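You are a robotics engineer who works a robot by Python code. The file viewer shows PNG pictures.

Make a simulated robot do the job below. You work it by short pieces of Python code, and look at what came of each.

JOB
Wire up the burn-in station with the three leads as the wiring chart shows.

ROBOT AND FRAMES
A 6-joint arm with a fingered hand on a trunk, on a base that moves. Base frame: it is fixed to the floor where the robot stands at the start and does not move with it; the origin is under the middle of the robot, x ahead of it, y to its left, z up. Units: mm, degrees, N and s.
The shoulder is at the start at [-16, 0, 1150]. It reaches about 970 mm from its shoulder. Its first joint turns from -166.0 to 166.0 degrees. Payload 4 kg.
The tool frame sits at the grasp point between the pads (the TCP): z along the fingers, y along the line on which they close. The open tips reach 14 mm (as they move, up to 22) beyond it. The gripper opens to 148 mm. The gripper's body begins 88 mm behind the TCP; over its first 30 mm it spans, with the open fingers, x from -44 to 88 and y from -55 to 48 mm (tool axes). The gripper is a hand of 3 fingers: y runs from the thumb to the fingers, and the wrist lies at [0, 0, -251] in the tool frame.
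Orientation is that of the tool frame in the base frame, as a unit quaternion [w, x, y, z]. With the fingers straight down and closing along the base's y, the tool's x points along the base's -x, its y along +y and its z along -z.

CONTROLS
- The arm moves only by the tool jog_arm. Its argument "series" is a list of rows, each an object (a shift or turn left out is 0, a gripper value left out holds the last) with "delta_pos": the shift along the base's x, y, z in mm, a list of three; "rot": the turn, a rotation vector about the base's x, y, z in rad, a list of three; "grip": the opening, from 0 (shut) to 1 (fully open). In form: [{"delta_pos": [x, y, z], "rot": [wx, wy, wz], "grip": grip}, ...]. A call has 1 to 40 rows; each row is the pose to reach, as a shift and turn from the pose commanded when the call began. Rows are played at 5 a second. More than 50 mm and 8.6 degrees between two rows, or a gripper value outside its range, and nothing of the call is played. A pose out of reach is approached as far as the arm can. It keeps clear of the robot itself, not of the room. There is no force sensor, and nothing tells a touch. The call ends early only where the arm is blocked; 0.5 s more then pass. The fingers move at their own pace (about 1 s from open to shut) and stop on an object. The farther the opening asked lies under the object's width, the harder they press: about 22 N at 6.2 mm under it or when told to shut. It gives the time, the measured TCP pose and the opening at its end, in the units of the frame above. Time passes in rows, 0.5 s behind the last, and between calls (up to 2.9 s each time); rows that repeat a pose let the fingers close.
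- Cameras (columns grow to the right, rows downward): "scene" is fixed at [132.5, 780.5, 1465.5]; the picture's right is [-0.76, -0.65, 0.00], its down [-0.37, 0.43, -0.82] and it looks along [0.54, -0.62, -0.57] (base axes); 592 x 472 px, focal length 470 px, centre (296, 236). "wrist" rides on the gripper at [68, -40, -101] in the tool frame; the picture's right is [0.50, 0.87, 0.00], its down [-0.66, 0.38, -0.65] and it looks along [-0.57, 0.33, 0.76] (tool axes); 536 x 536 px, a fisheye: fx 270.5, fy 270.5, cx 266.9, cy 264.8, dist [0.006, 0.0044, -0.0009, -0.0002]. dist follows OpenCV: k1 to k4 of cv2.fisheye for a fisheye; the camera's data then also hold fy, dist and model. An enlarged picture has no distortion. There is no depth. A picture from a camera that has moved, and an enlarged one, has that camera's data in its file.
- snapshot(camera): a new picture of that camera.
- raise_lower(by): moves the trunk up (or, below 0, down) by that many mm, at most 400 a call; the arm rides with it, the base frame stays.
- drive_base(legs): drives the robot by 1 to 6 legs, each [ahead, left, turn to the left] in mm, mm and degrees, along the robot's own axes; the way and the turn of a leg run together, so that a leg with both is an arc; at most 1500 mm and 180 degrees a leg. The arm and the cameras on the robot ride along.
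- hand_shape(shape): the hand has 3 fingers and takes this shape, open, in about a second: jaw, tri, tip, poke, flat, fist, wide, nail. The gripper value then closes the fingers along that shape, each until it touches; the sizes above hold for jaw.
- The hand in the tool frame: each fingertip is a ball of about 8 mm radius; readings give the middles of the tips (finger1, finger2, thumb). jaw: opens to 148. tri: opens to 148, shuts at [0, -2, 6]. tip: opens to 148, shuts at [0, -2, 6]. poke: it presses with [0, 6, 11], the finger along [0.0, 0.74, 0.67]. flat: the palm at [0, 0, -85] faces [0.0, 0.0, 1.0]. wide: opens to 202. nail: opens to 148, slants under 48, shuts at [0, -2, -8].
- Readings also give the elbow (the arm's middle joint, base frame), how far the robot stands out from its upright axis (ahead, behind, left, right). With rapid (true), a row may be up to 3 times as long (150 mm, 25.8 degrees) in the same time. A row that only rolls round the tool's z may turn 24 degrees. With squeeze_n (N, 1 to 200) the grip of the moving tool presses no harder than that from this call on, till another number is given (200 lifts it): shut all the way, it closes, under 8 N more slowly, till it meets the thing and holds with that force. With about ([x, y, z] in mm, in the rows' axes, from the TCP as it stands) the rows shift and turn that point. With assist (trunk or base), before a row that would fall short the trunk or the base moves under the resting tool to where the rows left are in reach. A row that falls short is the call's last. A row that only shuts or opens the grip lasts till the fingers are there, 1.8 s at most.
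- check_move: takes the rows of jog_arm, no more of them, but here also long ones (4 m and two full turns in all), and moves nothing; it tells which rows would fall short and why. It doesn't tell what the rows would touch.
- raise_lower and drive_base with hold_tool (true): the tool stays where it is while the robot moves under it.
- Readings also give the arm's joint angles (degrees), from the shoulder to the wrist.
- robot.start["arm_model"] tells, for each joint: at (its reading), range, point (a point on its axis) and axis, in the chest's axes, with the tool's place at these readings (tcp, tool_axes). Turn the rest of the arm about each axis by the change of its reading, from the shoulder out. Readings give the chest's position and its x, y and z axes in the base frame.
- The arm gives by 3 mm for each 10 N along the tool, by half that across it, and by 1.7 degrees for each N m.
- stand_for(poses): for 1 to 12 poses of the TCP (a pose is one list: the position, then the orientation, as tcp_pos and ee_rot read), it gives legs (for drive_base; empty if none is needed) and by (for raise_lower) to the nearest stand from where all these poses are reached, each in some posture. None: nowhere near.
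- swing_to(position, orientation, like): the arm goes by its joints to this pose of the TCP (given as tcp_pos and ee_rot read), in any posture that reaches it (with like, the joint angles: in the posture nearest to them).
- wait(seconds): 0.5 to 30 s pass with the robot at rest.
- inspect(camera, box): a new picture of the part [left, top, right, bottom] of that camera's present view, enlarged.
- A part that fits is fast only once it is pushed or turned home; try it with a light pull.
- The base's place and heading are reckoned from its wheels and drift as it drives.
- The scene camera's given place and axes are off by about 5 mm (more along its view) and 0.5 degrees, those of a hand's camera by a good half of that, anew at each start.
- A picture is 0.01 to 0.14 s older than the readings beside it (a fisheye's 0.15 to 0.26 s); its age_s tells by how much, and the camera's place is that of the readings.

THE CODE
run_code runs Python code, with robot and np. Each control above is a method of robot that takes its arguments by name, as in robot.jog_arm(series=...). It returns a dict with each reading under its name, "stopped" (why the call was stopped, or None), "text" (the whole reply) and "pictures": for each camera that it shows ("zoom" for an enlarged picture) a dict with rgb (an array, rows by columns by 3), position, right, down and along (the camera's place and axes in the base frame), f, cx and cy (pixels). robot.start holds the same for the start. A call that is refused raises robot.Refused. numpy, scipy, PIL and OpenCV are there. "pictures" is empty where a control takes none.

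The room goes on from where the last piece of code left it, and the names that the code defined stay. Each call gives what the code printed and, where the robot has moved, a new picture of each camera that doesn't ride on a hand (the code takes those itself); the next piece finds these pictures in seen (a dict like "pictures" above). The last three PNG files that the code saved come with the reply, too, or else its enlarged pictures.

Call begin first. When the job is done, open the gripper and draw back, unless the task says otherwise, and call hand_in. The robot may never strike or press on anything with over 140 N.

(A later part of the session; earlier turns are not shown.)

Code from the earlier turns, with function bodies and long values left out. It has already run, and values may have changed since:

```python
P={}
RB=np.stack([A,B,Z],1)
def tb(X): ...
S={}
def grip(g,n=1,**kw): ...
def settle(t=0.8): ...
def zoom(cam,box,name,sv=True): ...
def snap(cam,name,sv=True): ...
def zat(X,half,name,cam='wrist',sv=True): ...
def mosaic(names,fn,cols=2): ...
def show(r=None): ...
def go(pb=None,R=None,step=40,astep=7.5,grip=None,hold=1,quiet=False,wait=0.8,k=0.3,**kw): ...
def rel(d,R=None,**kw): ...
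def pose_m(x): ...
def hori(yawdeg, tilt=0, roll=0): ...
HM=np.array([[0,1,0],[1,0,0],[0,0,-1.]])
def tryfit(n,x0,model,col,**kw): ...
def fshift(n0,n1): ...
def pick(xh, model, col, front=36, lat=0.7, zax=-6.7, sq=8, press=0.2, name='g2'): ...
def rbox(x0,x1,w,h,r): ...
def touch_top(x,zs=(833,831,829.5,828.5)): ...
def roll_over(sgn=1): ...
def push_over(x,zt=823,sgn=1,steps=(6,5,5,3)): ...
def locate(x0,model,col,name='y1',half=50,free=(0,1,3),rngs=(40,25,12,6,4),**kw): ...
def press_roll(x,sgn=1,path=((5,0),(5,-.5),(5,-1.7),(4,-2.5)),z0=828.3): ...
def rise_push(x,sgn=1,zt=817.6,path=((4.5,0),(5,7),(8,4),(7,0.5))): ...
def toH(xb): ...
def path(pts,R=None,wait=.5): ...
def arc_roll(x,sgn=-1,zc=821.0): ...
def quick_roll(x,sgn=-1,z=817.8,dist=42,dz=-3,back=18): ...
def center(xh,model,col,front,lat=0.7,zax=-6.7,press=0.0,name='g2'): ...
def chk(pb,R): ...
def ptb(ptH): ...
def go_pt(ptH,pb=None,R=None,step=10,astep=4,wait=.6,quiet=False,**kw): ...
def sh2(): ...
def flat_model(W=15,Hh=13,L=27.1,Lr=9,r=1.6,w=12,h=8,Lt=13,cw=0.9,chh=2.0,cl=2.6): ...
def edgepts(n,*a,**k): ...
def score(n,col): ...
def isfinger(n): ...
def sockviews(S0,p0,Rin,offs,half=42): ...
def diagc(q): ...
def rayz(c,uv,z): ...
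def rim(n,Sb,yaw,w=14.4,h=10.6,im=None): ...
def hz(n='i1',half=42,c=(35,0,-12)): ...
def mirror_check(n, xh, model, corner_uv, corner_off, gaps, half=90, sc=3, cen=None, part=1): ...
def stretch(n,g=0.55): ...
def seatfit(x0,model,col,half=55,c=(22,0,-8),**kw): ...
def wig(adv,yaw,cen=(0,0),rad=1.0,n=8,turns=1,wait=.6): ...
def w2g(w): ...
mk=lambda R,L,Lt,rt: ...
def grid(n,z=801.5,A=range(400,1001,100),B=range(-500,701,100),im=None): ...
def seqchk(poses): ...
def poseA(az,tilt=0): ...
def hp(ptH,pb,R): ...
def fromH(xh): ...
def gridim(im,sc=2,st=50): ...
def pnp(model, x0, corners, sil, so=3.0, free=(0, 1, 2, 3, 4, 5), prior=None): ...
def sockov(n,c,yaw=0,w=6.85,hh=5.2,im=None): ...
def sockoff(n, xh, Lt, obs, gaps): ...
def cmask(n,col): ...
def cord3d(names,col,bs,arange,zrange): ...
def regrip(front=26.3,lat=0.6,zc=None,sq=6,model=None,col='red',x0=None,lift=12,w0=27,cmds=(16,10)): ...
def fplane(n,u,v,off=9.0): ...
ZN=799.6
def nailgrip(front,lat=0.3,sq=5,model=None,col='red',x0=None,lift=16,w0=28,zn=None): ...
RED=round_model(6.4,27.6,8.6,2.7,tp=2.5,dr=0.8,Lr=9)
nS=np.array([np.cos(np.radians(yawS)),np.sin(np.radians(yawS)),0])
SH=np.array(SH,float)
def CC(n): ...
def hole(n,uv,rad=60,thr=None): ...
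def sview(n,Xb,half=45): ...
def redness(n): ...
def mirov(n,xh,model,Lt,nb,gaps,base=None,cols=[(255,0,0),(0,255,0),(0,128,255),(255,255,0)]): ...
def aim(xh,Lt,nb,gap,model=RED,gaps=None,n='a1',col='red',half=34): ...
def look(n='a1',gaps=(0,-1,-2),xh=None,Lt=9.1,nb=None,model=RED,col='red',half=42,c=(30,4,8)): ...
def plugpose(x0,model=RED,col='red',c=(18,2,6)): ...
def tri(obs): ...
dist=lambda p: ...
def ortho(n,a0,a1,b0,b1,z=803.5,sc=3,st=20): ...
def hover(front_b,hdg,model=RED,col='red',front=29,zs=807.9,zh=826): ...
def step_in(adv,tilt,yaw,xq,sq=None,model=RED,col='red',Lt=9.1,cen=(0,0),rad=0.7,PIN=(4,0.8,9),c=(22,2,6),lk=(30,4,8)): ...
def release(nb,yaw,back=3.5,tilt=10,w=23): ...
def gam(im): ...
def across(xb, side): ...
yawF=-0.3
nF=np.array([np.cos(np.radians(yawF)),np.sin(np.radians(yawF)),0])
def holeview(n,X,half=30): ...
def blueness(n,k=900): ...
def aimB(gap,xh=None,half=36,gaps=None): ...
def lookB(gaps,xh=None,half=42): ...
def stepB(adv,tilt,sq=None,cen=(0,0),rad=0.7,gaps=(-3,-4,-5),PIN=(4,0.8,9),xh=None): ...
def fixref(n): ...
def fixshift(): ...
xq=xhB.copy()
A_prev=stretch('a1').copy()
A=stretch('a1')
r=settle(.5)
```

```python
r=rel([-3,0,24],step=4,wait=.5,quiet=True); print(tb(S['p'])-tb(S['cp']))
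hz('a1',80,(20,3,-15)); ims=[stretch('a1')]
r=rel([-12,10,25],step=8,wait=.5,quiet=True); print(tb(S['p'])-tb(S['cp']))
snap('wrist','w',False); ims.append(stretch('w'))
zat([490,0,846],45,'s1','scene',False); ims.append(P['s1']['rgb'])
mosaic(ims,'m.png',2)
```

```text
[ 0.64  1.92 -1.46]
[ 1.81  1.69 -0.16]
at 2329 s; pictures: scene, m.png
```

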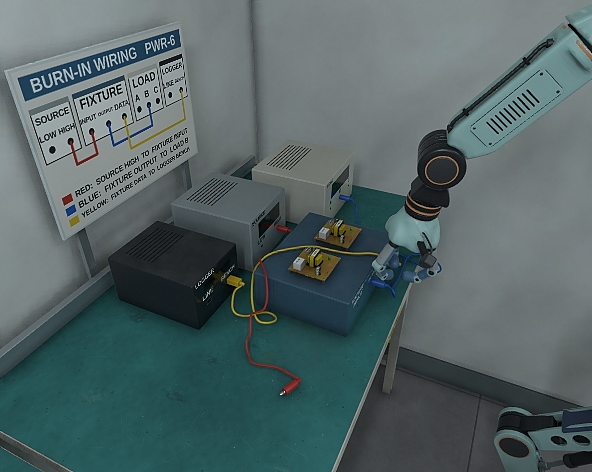

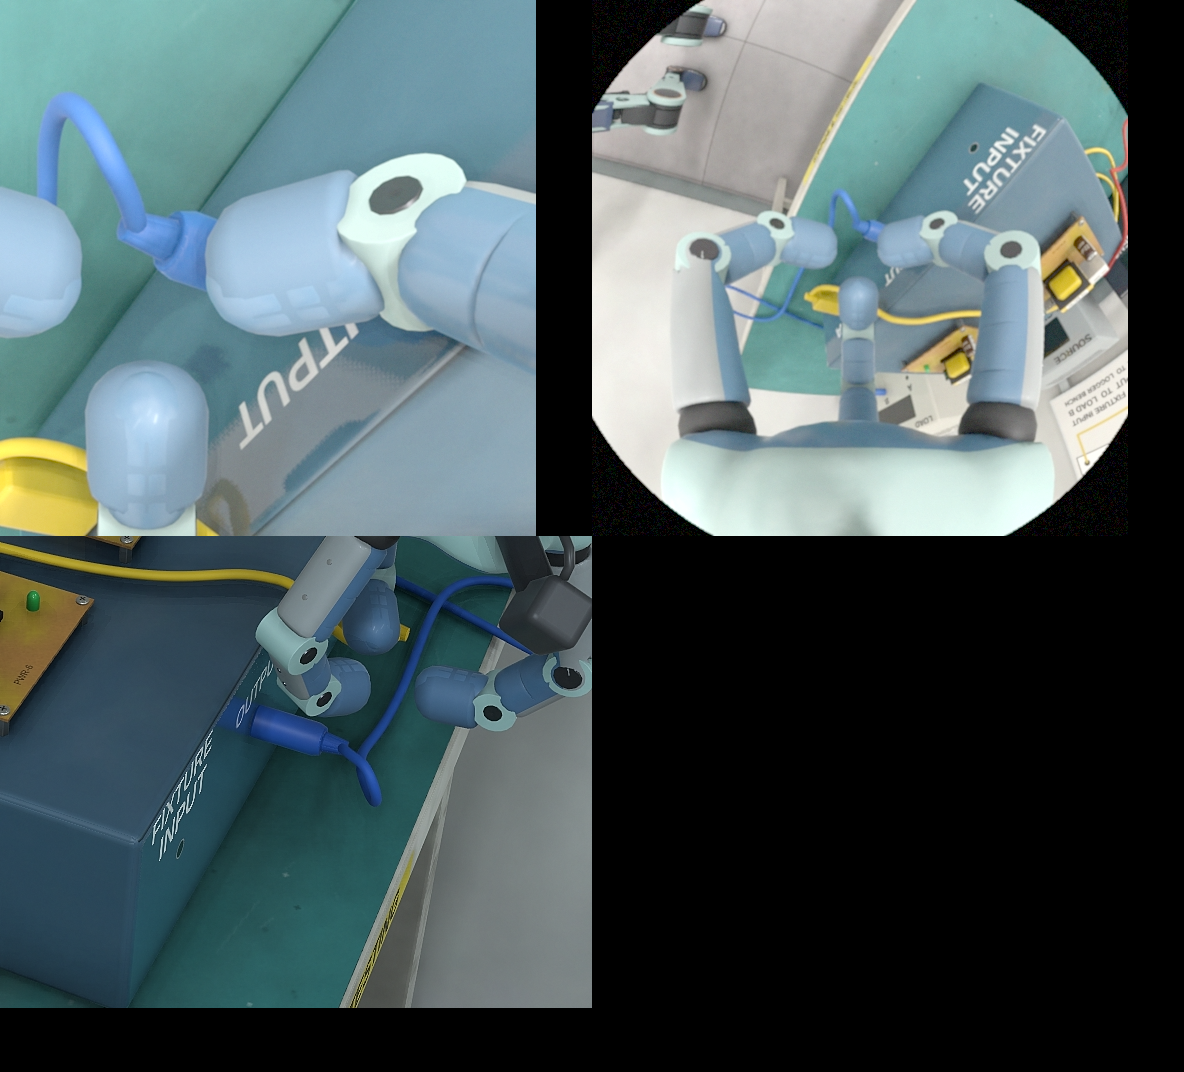

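```python
r=go([455,20,960],step=20,wait=0,quiet=True,k=0)
r=go([500,200,960],hori(0),step=30,wait=.8,k=0)
snap('wrist','w',False)
zoom('scene',[200,220,400,410],'s1',False)
mosaic([stretch('w'),P['s1']['rgb']],'m.png',2)
from PIL import Image
Image.fromarray(ortho('w',440,760,60,360,sc=3)).save('o.png')
```

```text
t 2333.4 tcp [499.17 199.64 958.7 ] err [-0.83 -0.36 -1.3 ] rot err [ 0.07 -0.09  0.26] y [1. 0. 0.] z [ 0.  0. -1.] w 22.4 stop None J [-27.3, 25.0, 0.0, 83.7, -5.2, 62.1, 29.7]
at 2333 s; pictures: scene, m.png, o.png
```

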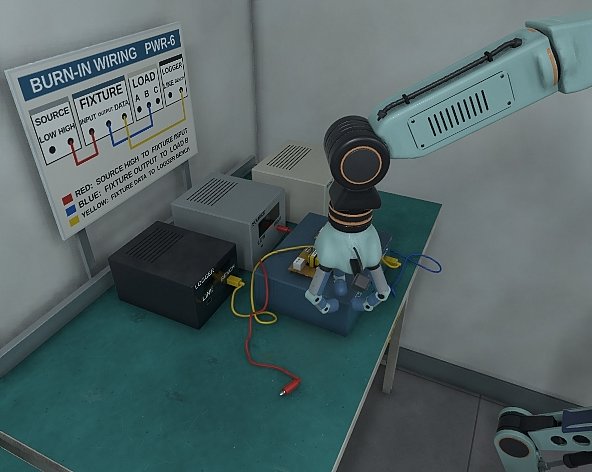

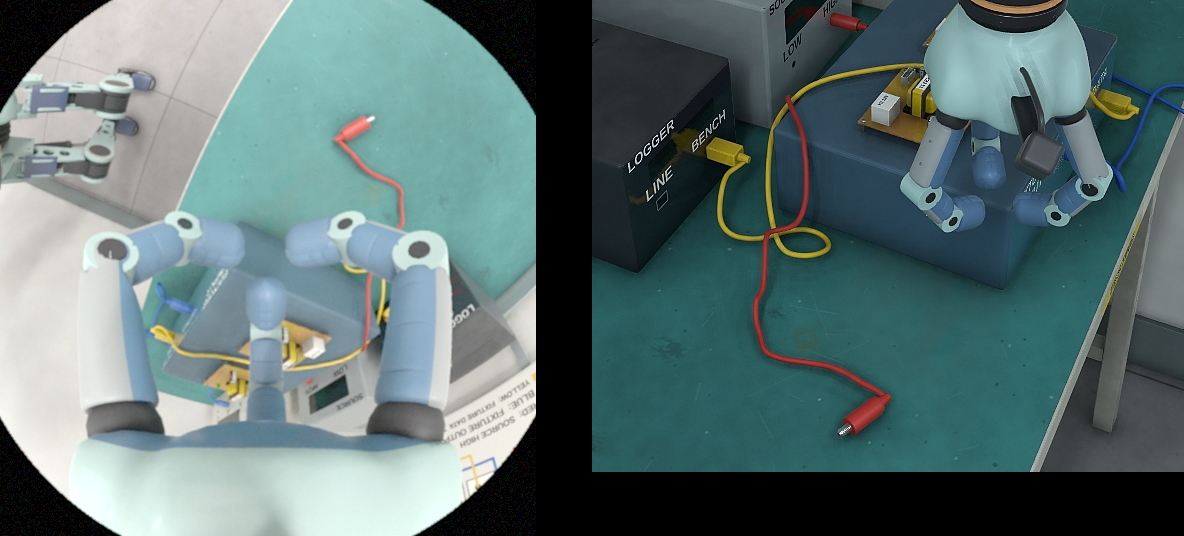

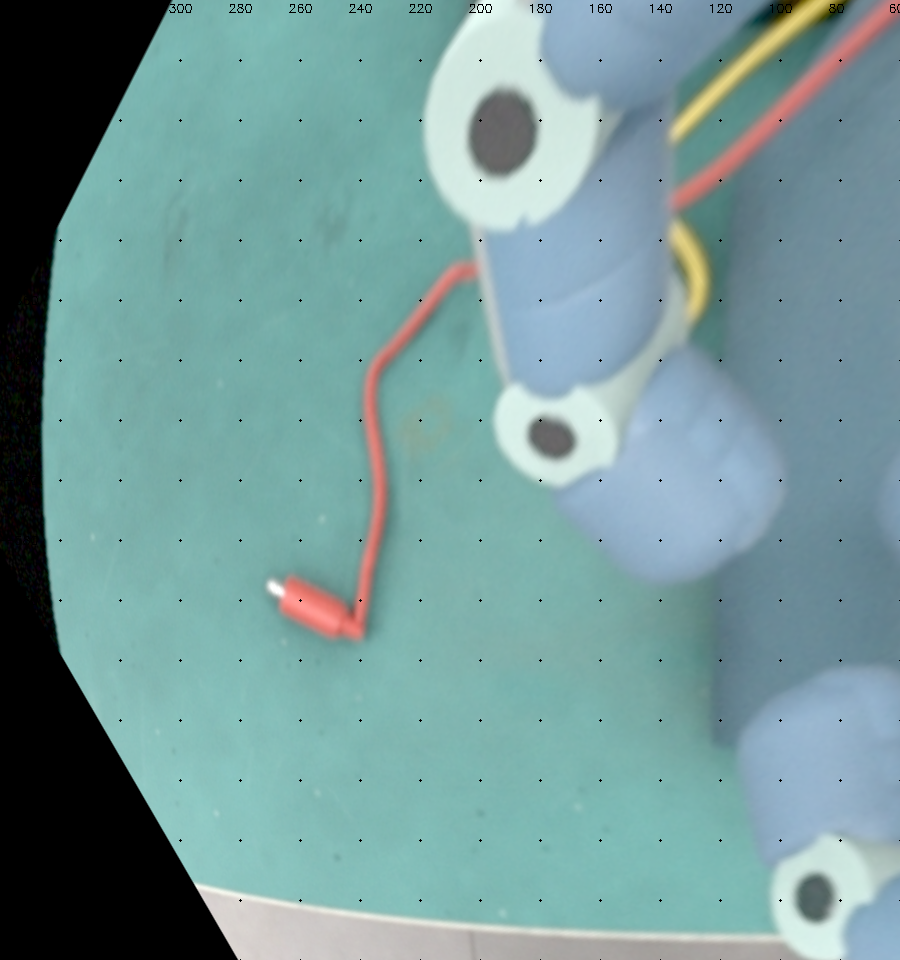

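```python
def locate(front_b,hdg,side,zh=830,zs=807.9,model=RED,col='red'):
    dv=np.array([np.cos(np.radians(hdg)),np.sin(np.radians(hdg))]); cen=np.array(front_b)-13.7*dv
    Rg=hori(hdg+90*side); pg=np.r_[cen,0]+RB.T@Rg@HM@[4,0,0]
    go(np.r_[pg[:2],zh],Rg,step=15,wait=.8,quiet=True,k=0)
    hz('w1',75,(-2,0,zs-zh))
    x,m,ims=tryfit('w1',toH(np.r_[front_b,zs,np.radians(hdg),0,0]),model,col,free=(0,1,2,3),rngs=(40,20,10,5,4)); xb=fromH(x); print(xb[:3],np.degrees(xb[3]))
    return xb,ims
grip(28/148,1,squeeze_n=5)
r=go([550,270,900],hori(78),step=30,astep=7.5,wait=0,quiet=True,k=0)
r=go([550,270,880],hori(155),step=30,astep=7.5,wait=.3,k=0)
xb,ims=locate([560,285],65,+1)
snap('wrist','w',False)
mosaic(ims+[stretch('w')],'m.png',2)
```

```text
Traceback (most recent call last):
  File "code352", line 10, in <module>
    r=go([550,270,880],hori(155),step=30,astep=7.5,wait=.3,k=0)
  File "code23", line 17, in go
    if wait: r=settle(wait); r['stopped']=st
               ~~~~~~^^^^^^
  File "code13", line 4, in settle
    return upd(robot.wait(seconds=t))
               ~~~~~~~~~~^^^^^^^^^^^
Refused: 0.3 is not a number from 0.5 to 30
at 2339 s; pictures: scene
```

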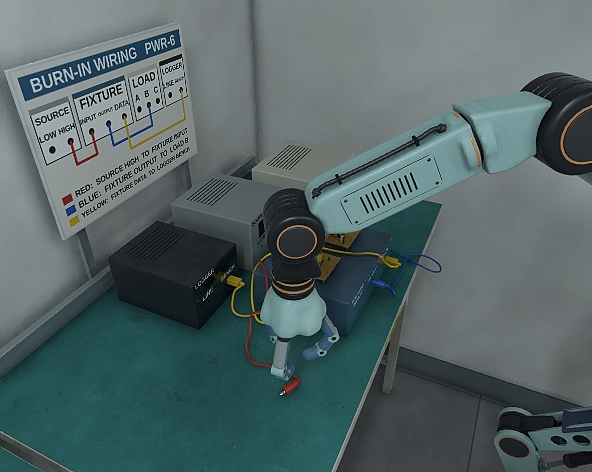

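```python
r=settle(.5); show()
xb,ims=locate([560,285],65,+1)
snap('wrist','w',False)
mosaic(ims+[stretch('w')],'m.png',2)
```

```text
t 2339.7 tcp [550.99 271.55 878.1 ] err [ 0.99  1.55 -1.9 ] rot err [-0.15  0.06 -0.08] y [-0.91  0.42 -0.  ] z [-0. -0. -1.] w 26.8 stop None J [-30.3, 43.1, 0.0, 64.6, -5.9, 63.7, -122.0]
fit pos [ -7.57 -11.64 -20.39] ypr [-86.78   0.     0.  ] m [] n [84] mad 0.33 sd [0.15 0.23 0.52 0.19]
[562.36 281.62 809.61] 68.2166182168668
at 2342 s; pictures: scene, m.png
```

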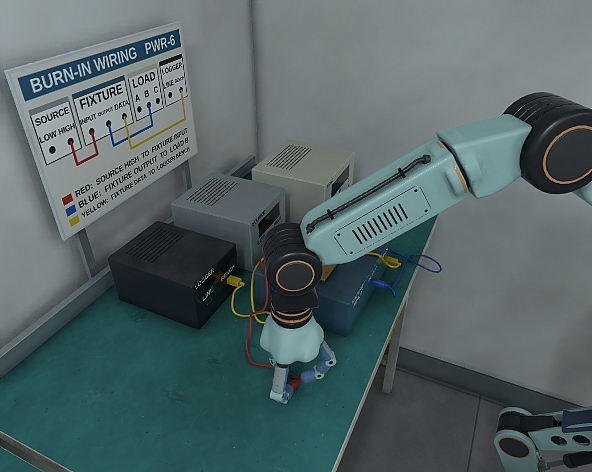

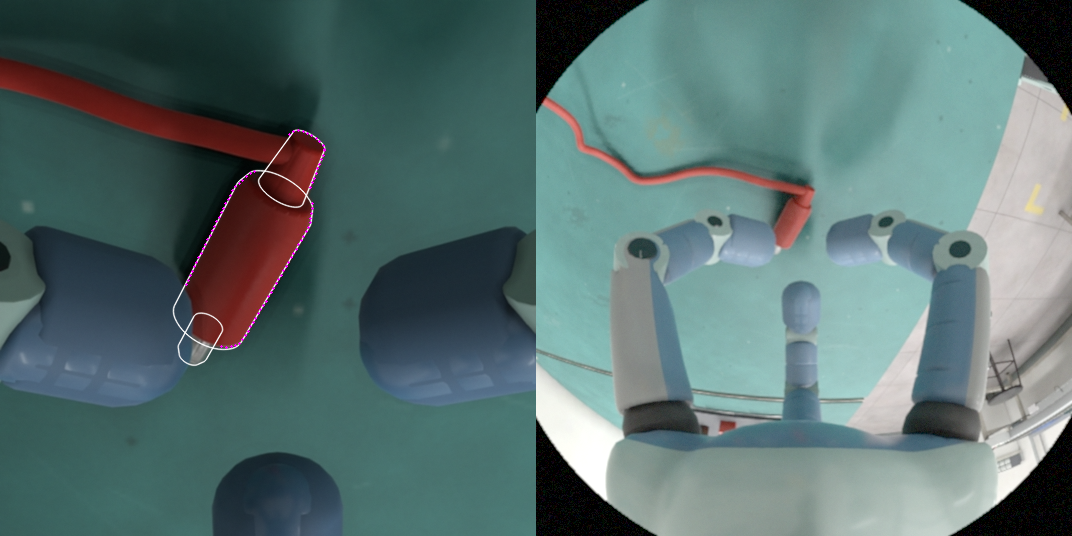

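```python
xb2=xb.copy(); xb2[:2]+=(RB.T@S['cR']@HM@[0.45,-1.1,0])[:2]
hh=across(xb2,+1); print(hh)
mosaic([stretch('a1')],'m.png',1)
```

```text
[ 1.85  2.54 -1.3 ]
17.8 [[12.5, 7.0, -9.9], [-12.8, 8.3, -8.6], [0.7, -17.1, -8.4]]
158.2166182168668
at 2347 s; pictures: scene, m.png
```

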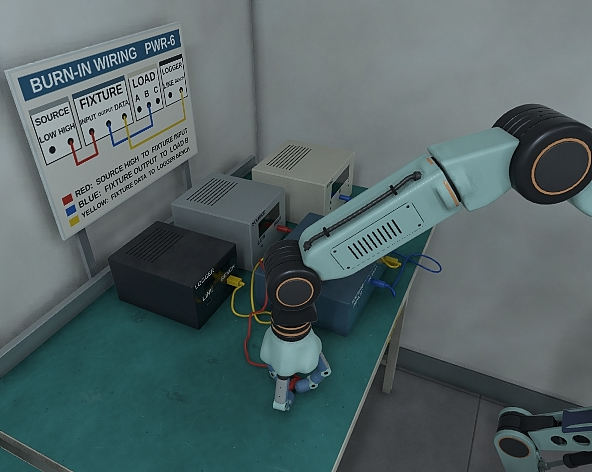

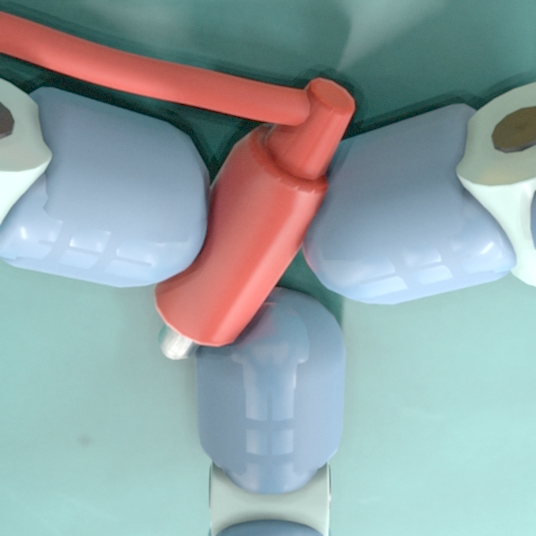

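```python
r=rel([0,0,8],step=4,wait=.5,quiet=True); print(r['width'])
JP=(-4,19,8); pj=ptb(JP); print(pj)
r=go_pt(JP,pj+[-3,8,0],hori(201),step=5,astep=4,wait=.6); print(r['width'])
r=rel([0,0,-8],step=4,wait=.5,quiet=True)
grip(28/148,2); r=settle(.6)
r=rel([0,0,28],step=8,wait=.8,quiet=True)
hz('w1',85,(-2,5,-20)); snap('wrist','w',False)
mosaic([stretch('w1'),stretch('w')],'m.png',2)
```

```text
17.4
[550.28 252.44 815.6 ]
t 2351.5 tcp [537.28 277.77 805.9 ] err [ 0.54  1.02 -1.7 ] rot err [-0.23 -0.25  0.18] y [-0.93 -0.36 -0.  ] z [ 0. -0. -1.] w 17.6 stop None J [-30.9, 47.3, 0.0, 69.2, -6.5, 54.7, -166.3]
17.6
at 2357 s; pictures: scene, m.png
```

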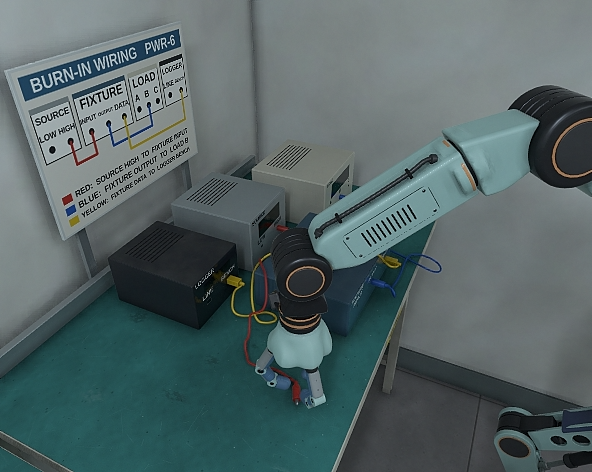

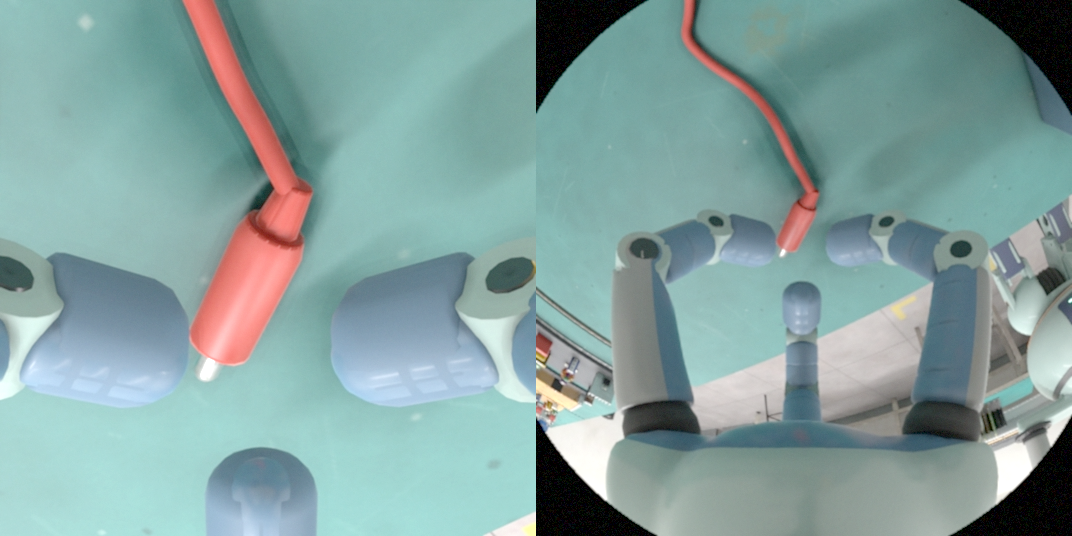

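```python
x,m,ims=tryfit('w1',np.array([-4,-13.7,-20,-np.pi/2,0,0]),RED,'red',free=(0,1,2,3),rngs=(40,20,10,5,4)); xb=fromH(x); print(xb[:3],np.degrees(xb[3]))
r=rel([0,0,35],step=12,wait=0,quiet=True)
hd=np.degrees(xb[3])
r=go(None,hori(111),astep=8,wait=0,quiet=True,k=0); r=go(None,hori(hd-90),astep=8,wait=.5,k=0)
xb,ims=locate(xb[:2],hd,-1)
snap('wrist','w',False)
mosaic(ims+[stretch('w')],'m.png',2)
```

```text
fit pos [ -3.77 -10.8  -19.33] ypr [-83.78   0.     0.  ] m [] n [75] mad 0.2 sd [0.13 0.23 0.4  0.2 ]
[536.39 288.19 808.27] 117.21646122191993
t 2363.5 tcp [537.51 278.95 859.3 ] err [ 0.77  2.2  -3.3 ] rot err [-0.09  0.07  0.12] y [ 0.89  0.46 -0.  ] z [-0. -0. -1.] w 27.4 stop None J [-31.3, 42.9, 0.0, 68.0, -6.1, 60.4, 7.0]
fit pos [ -5.43  15.36 -21.38] ypr [89.81  0.    0.  ] m [] n [74] mad 0.24 sd [0.12 0.19 0.4  0.18]
[534.36 289.   808.62] 117.02158940960982
at 2365 s; pictures: scene, m.png
```

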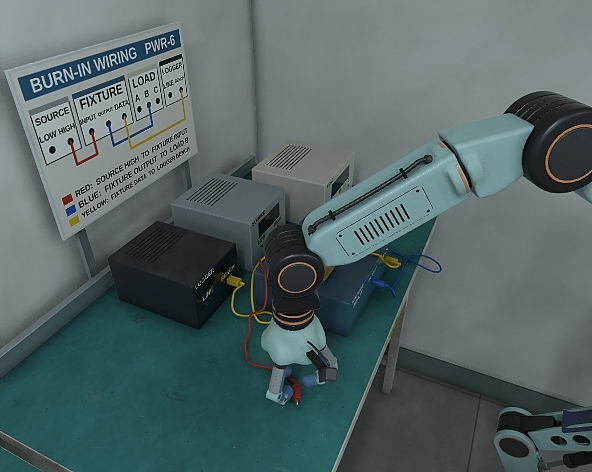

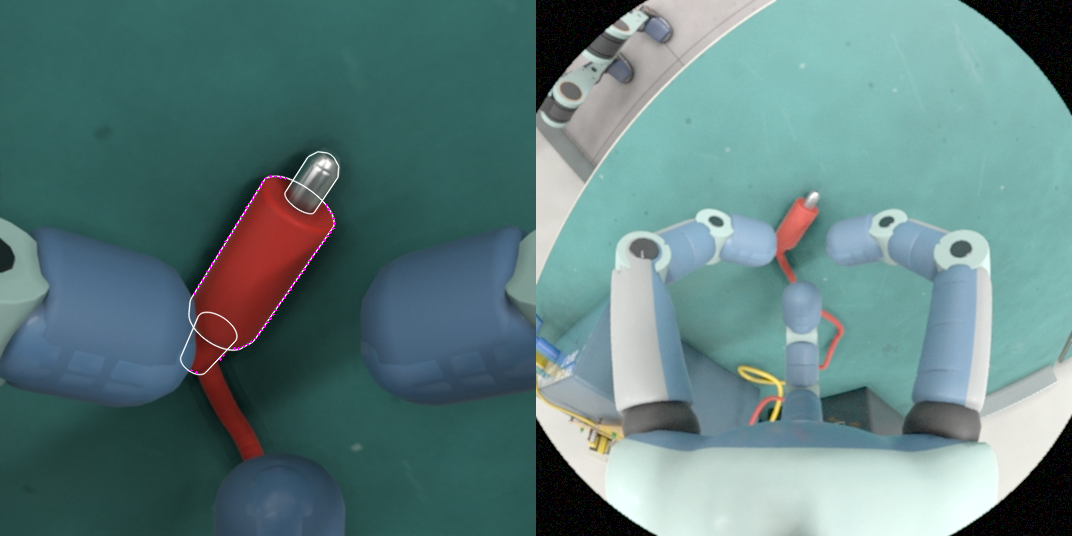

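```python
grip(25/148,2)
xb2=xb.copy(); xb2[:2]+=1.0*np.array([np.cos(xb[3]),np.sin(xb[3])])
hh=across(xb2,-1); print(hh)
mosaic([stretch('a1')],'m.png',1)
```

```text
[-0.42  1.02 -0.2 ]
17.2 [[13.4, 7.3, -9.1], [-12.4, 7.0, -9.9], [0.1, -16.1, -9.4]]
27.021589409609817
at 2371 s; pictures: scene, m.png
```

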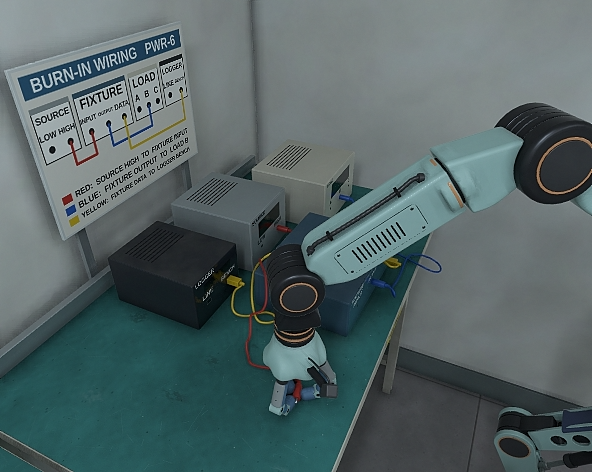

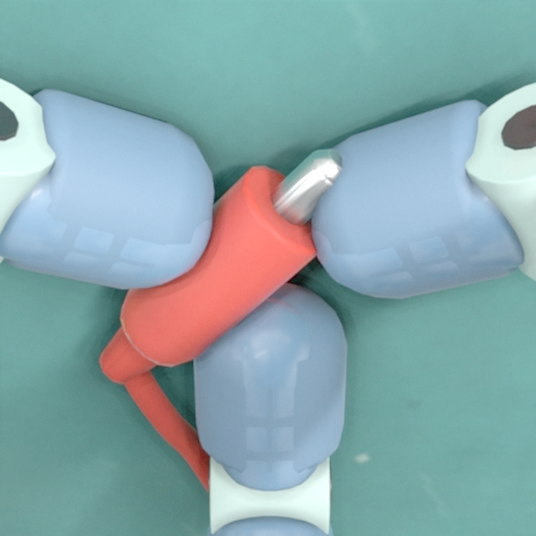

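```python
r=rel([0,0,8],step=4,wait=.8,quiet=True); print(r['width'])
hz('a1',70,(0,0,8))
x,m,ims=tryfit('a1',np.array([0,9,8,np.radians(73),0,0]),RED,'red',free=(0,1,2,3),rngs=(40,20,10,5,4))
t,R=pose_m(x); JP=t+R@[-33,0,0]; pj=ptb(JP); print(JP,pj)
r=go_pt(JP,pj+[-4,-6,0],hori(110),step=5,astep=5,wait=.6); print(r['width'])
hz('a1',80,(0,0,8)); ims.append(stretch('a1'))
mosaic(ims,'m.png',2)
```

```text
17.1
fit pos [-2.57  9.17  7.78] ypr [79.49  0.    0.  ] m [] n [52] mad 0.43 sd [0.11 0.26 0.29 0.21]
[ -8.59 -23.28   7.78] [546.62 254.87 815.38]
t 2377.2 tcp [518.02 250.52 806.  ] err [ 0.22  1.55 -1.6 ] rot err [-0.22 -0.24  0.  ] y [-0.34  0.94 -0.01] z [ 0. -0. -1.] w 16.0 stop None J [-29.5, 42.7, 0.0, 78.6, -6.8, 49.9, -76.1]
16.0
at 2377 s; pictures: scene, m.png
```

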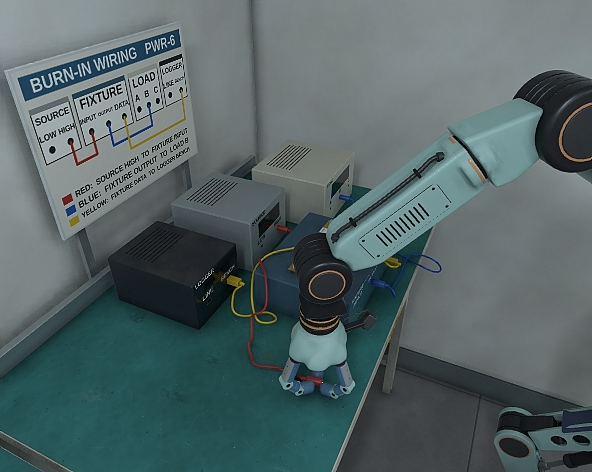

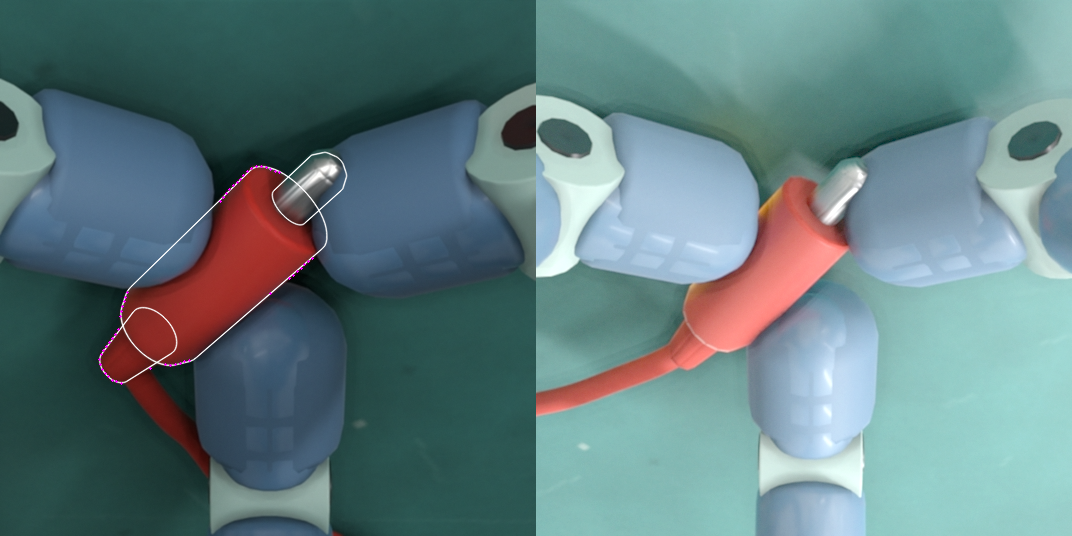

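```python
r=go_pt(JP,np.r_[541,240,pj[2]],hori(188),step=5,astep=4,wait=.6); print(r['width'])
hz('a1',100,(-8,-5,8)); ims=[stretch('a1')]
zoom('scene',[230,320,350,420],'s1',False); ims.append(P['s1']['rgb'])
mosaic(ims,'m.png',2)
```

```text
t 2382.2 tcp [536.  217.8 806.5] err [ 0.26  2.05 -1.1 ] rot err [-0.08  0.09 -0.01] y [-0.99 -0.14  0.  ] z [-0. -0. -1.] w 15.7 stop None J [-25.9, 42.6, 0.0, 78.2, -5.7, 50.2, -158.3]
15.7
at 2382 s; pictures: scene, m.png
```

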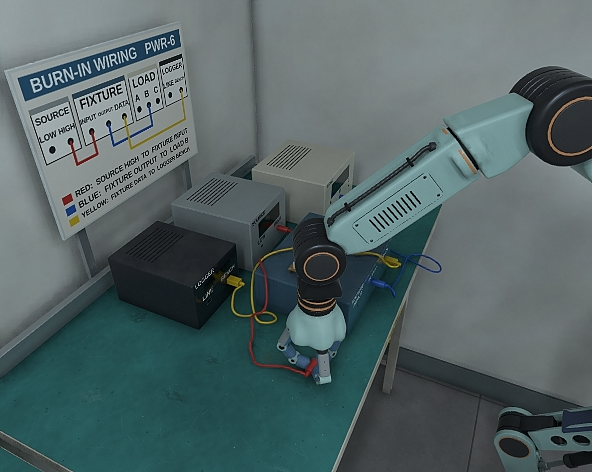

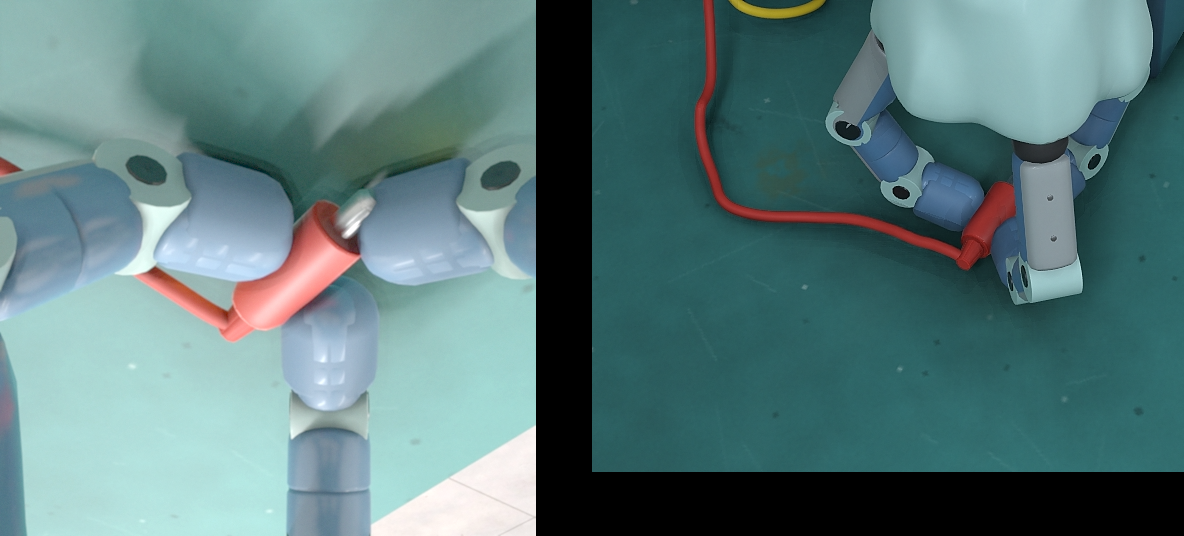

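```python
r=rel([0,0,-8],step=4,wait=.5,quiet=True)
grip(28/148,2); r=settle(.6)
r=rel([0,0,28],step=8,wait=.8,quiet=True)
hz('w1',90,(-5,0,-20))
x,m,ims=tryfit('w1',np.array([-2.5,10,-20,np.radians(82),0,0]),RED,'red',free=(0,1,2,3),rngs=(40,20,10,5,4)); xb=fromH(x); print(xb[:3],np.degrees(xb[3]))
r=rel([0,25,45],step=12,wait=0,quiet=True)
for h in (100,10,-80): r=go(None,hori(h),astep=8,wait=0,quiet=True,k=0)
settle(.5); show()
zoom('scene',[230,320,350,420],'s1',False); ims.append(P['s1']['rgb'])
mosaic(ims,'m.png',2)
```

```text
fit pos [ -2.77   9.29 -19.62] ypr [79.82  0.    0.  ] m [] n [52] mad 0.16 sd [0.21 0.33 0.65 0.33]
[539.77 206.93 807.98] -92.18095027873572
t 2397.9 tcp [535.39 241.07 871.7 ] err [-0.35  0.32 -0.9 ] rot err [0.12 0.11 0.35] y [ 0.18 -0.98 -0.  ] z [-0.  0. -1.] w 27.1 stop None J [-28.4, 38.9, 0.0, 73.7, -5.5, 58.5, 111.1]
at 2398 s; pictures: scene, m.png
```

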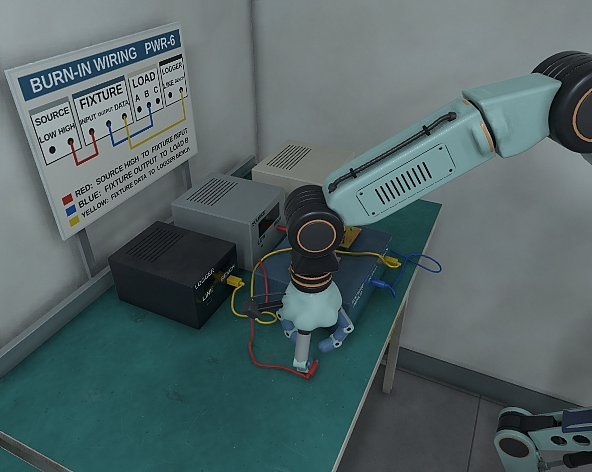

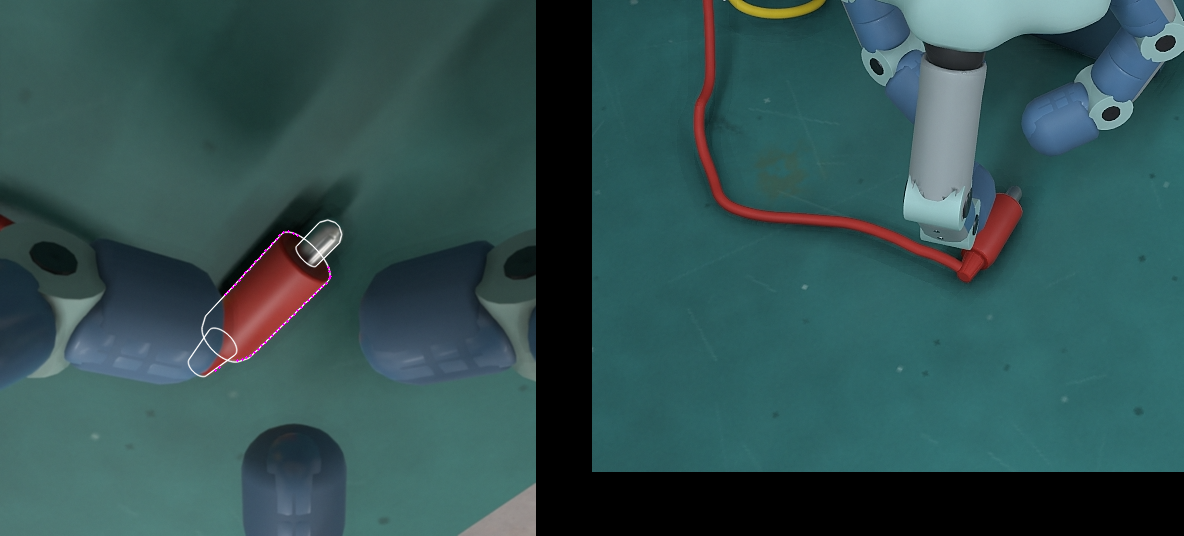

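```python
front=31.3; zs=807.9; zh=824
Rg=hori(np.degrees(xb[3])); pg=np.r_[xb[:2],zs]-RB.T@Rg@HM@[front,0.3,0]
go(np.r_[pg[:2],860],Rg,step=25,wait=0,quiet=True,k=0); go(np.r_[pg[:2],zh],Rg,step=15,wait=.8,quiet=True,k=0)
hz('w1',85,(12,5,zs-zh))
x,m,ims=tryfit('w1',toH(np.r_[xb[:2],zs,xb[3],0,0]),RED,'red',free=(0,1,2,3),rngs=(40,20,10,5,4)); xb=fromH(x); print(xb[:3],np.degrees(xb[3]))
zoom('scene',[260,330,350,405],'s1',False); ims.append(P['s1']['rgb'])
mosaic(ims,'m.png',2)
```

```text
fit pos [ 29.74   1.43 -14.54] ypr [-0.08  0.    0.  ] m [] n [50] mad 0.28 sd [0.3  0.63 0.89 0.41]
[540.97 208.45 809.46] -92.25732908683995
at 2401 s; pictures: scene, m.png
```

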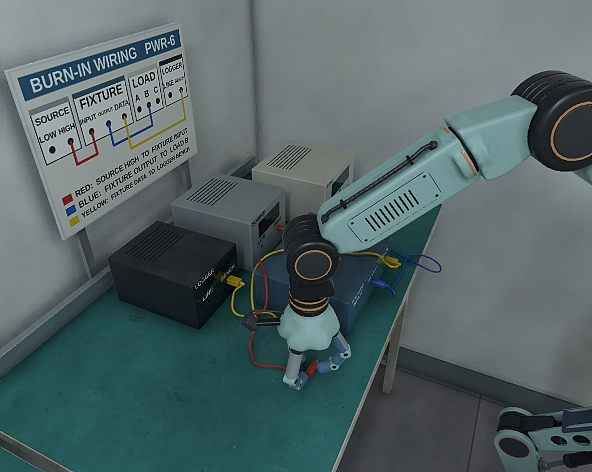

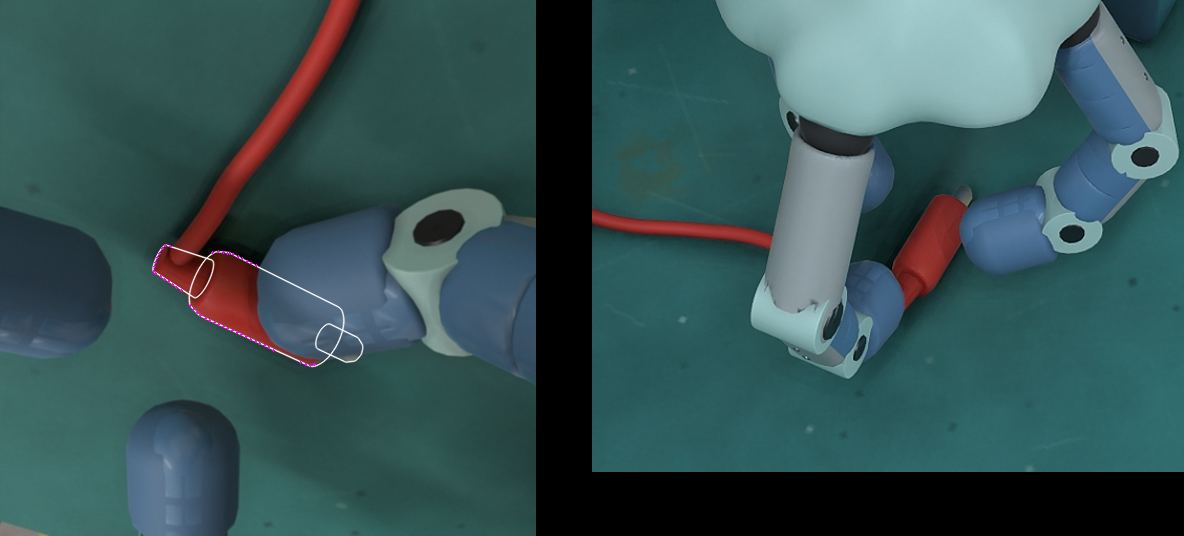

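```python
pg=tb(S['cp']).copy()
go(np.r_[pg[:2],812],None,step=5,wait=0,quiet=True,k=0); go(np.r_[pg[:2],ZN+2.5],None,step=3,wait=.5,quiet=True,k=0)
nailgrip(31.3,x0=np.array([31.3,0.3,5.8,0,0,0]))
```

```text
fit pos [30.73 -0.21  5.4 ] ypr [0.19 0.   0.  ] m [] n [130] mad 0.43 sd [0.11 0.13 0.16 0.12]
t 2406.3 tcp [539.4  239.08 799.7 ] err [-0.68  0.27  0.1 ] rot err [ 0.13  0.1  -0.11] y [-0.04 -1.   -0.  ] z [-0.  0. -1.] w 28.5 stop None J [-27.4, 45.4, 0.0, 74.0, -5.8, 51.8, 123.2]
fit pos [30.7  -0.17  7.48] ypr [0.19 0.   0.  ] m [] n [137] mad 0.36 sd [0.1  0.11 0.15 0.11]
11.3 [[12.5, 6.1, -9.4], [-11.4, 6.7, -8.5], [0.9, -11.3, -8.4]] [541.53 240.35 798.6 ]
11.3 [[12.5, 6.1, -9.4], [-11.4, 6.7, -8.5], [0.9, -11.3, -8.4]]
11.3 [[12.5, 6.1, -9.4], [-11.4, 6.7, -8.5], [0.9, -11.3, -8.4]]
at 2413 s; pictures: scene, m.png
```

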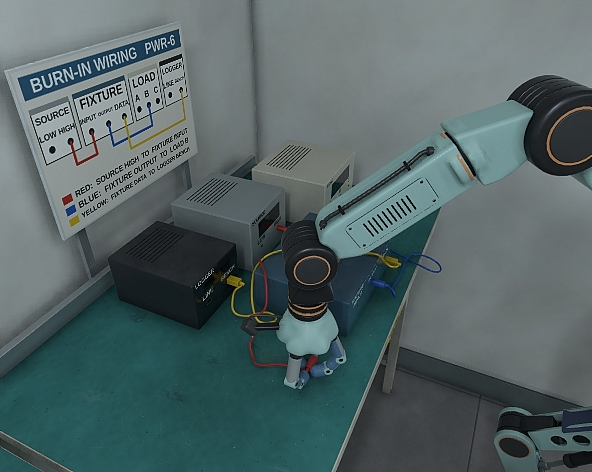

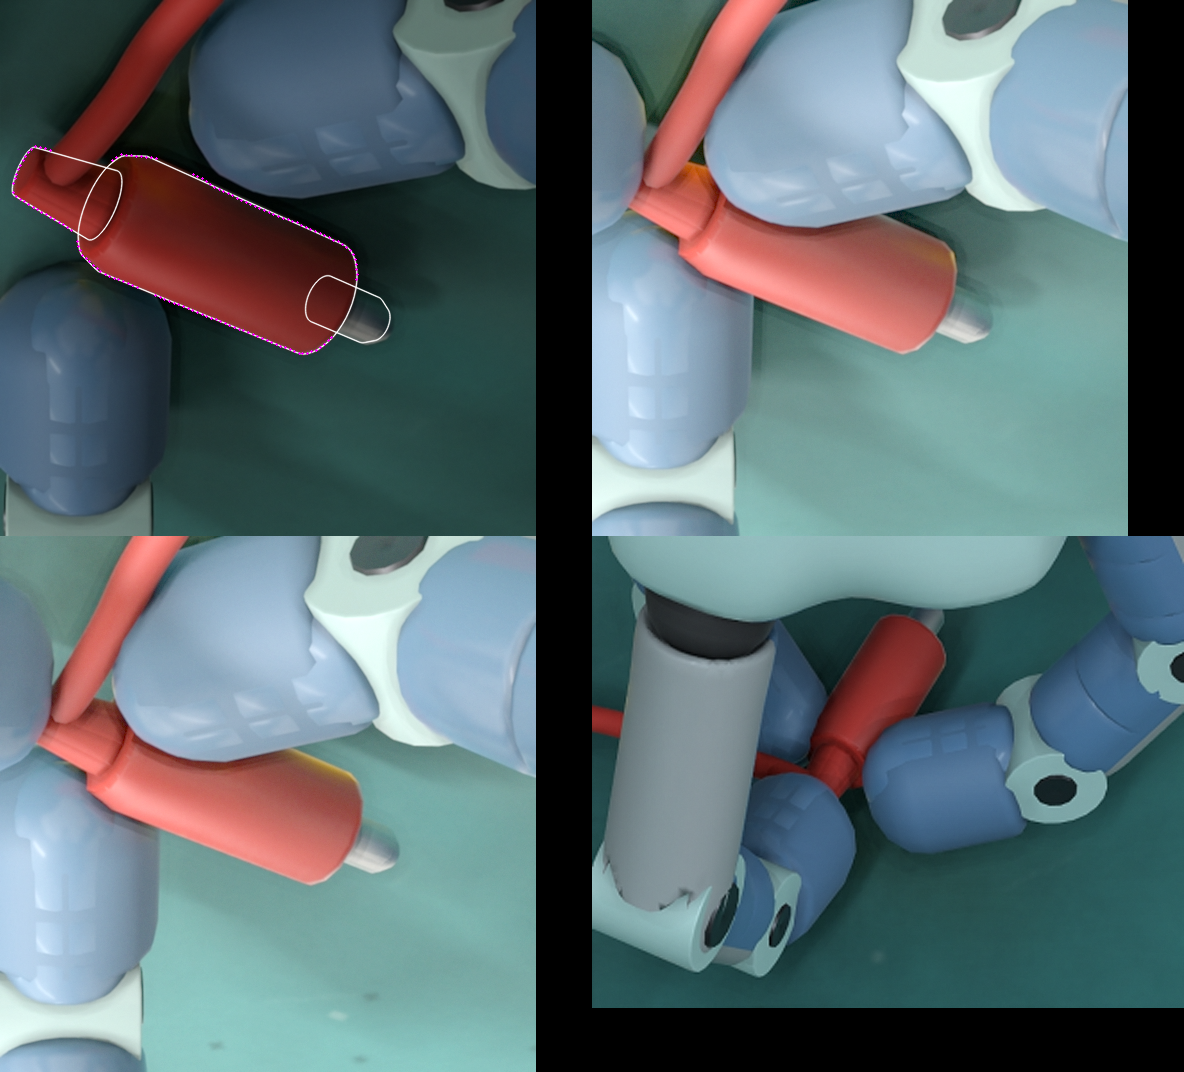

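```python
xhA,ims=plugpose(np.array([31.3,0.3,7.3,0,0,0]))
print(xhA[:3],np.degrees(xhA[3:]))
print(SH,nS)
zoom('scene',[215,205,335,345],'s2',False); ims.append(P['s2']['rgb'])
mosaic(ims,'m.png',2)
```

```text
fit pos [29.53  1.34  7.98] ypr [-4.66  7.75  0.  ] off [-3.69 -0.31] n [123, 3] mad 0.32 sd [0.07 0.05 0.06 0.17 0.19]
world yaw -96.8 nose-up -7.9 rot err [ 0.13  0.1  -0.11]
[29.53  1.34  7.98] [-4.66  7.75  0.  ]
[765.2 -98.4 846. ] [1.   0.02 0.  ]
at 2413 s; pictures: m.png
```

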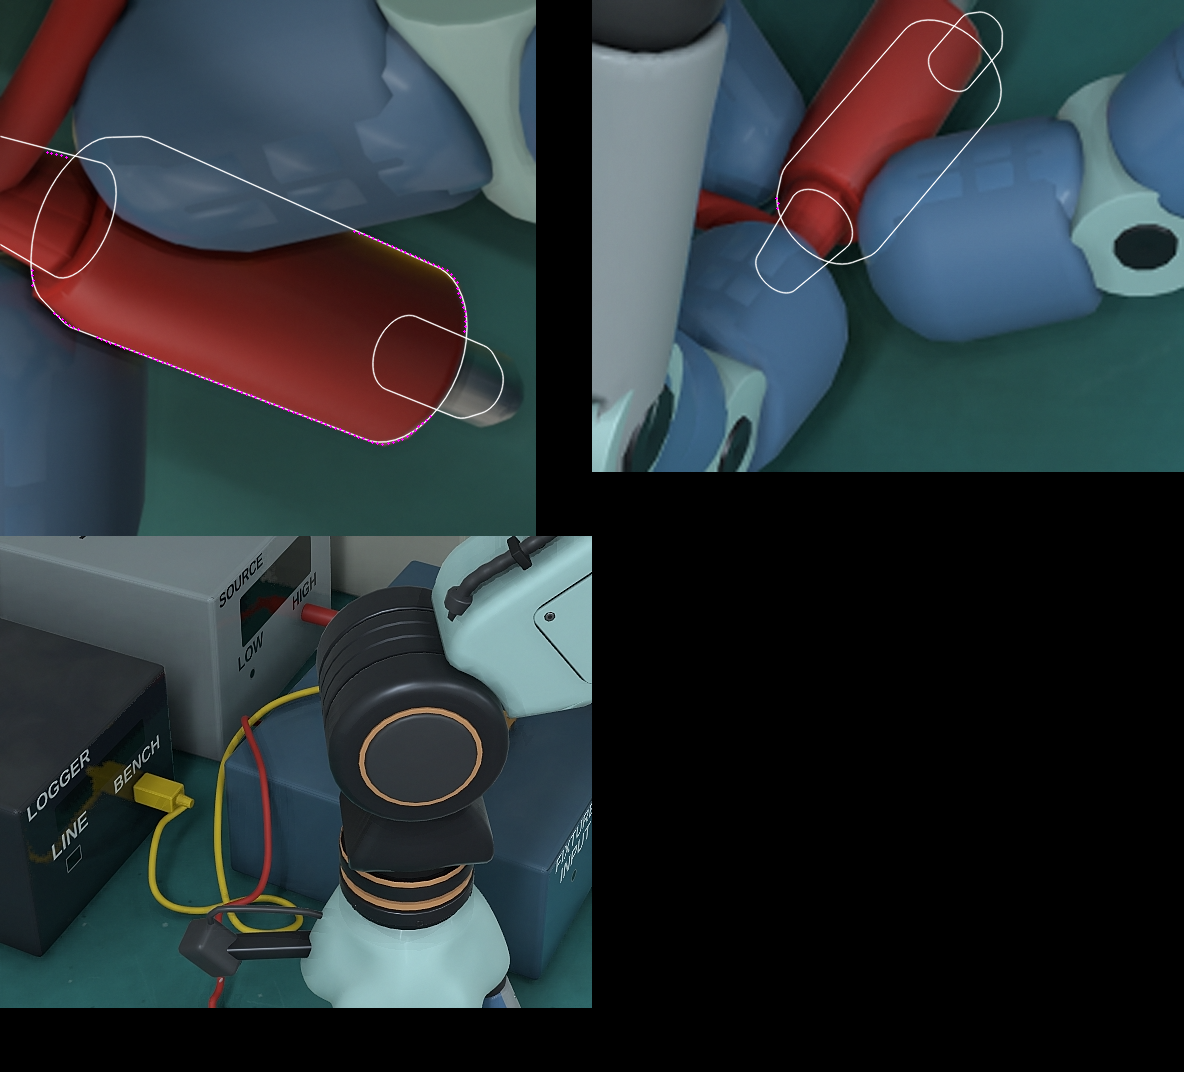

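```python
r=go([482,205,832],hori(-45,3),step=6,astep=4,wait=.8,k=0); print(r['width'],r['fingertips'])
hz('i1',60,(18,3,6)); zoom('scene',[215,215,405,400],'s2',False)
mosaic([stretch('i1'),P['s2']['rgb']],'m.png',2)
```

```text
t 2416.6 tcp [483.1  206.02 831.5 ] err [ 1.1   1.02 -0.5 ] rot err [ 0.11  0.29 -0.18] y [ 0.7  -0.71  0.05] z [ 0.03 -0.04 -1.  ] w 11.3 stop None J [-28.8, 33.3, 0.0, 92.8, -10.8, 44.7, 81.7]
11.3 [[12.5, 6.1, -9.4], [-11.4, 6.7, -8.5], [0.9, -11.3, -8.4]]
at 2417 s; pictures: scene, m.png
```

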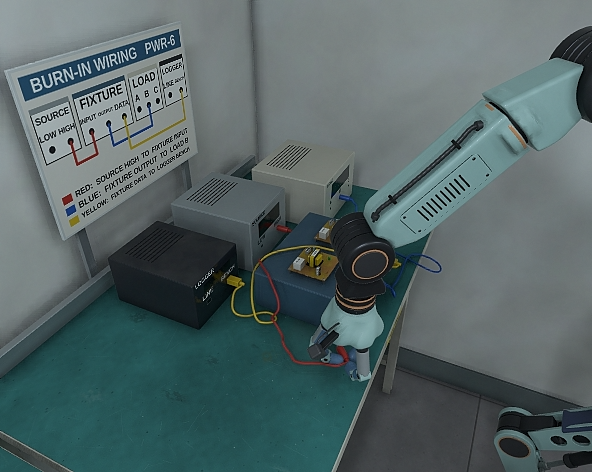

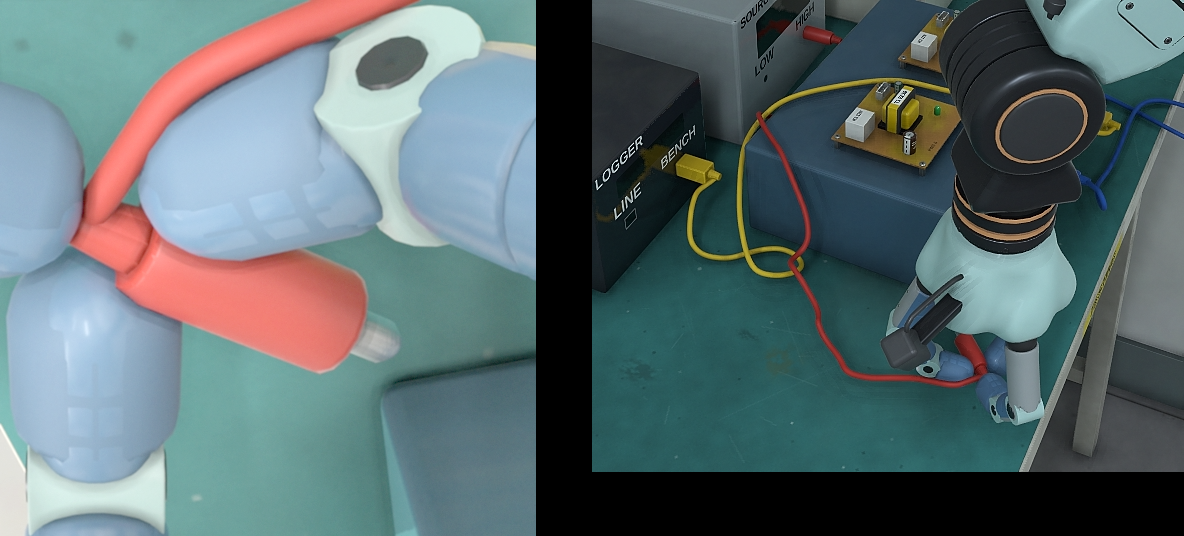

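```python
r=go([458,155,834],hori(-12,5),step=6,astep=4,wait=.8,k=0); print(r['width'],r['fingertips'])
hz('i1',60,(18,3,6)); zoom('scene',[215,215,405,400],'s2',False)
mosaic([stretch('i1'),P['s2']['rgb']],'m.png',2)
```

```text
t 2420.2 tcp [458.16 156.06 833.9 ] err [ 0.16  1.06 -0.1 ] rot err [-0.24  0.11  0.04] y [ 0.97 -0.21  0.09] z [ 0.08 -0.02 -1.  ] w 11.3 stop None J [-25.3, 26.4, 0.0, 105.9, -13.0, 35.3, 47.6]
11.3 [[12.5, 6.1, -9.4], [-11.4, 6.7, -8.5], [0.9, -11.3, -8.4]]
at 2420 s; pictures: scene, m.png
```

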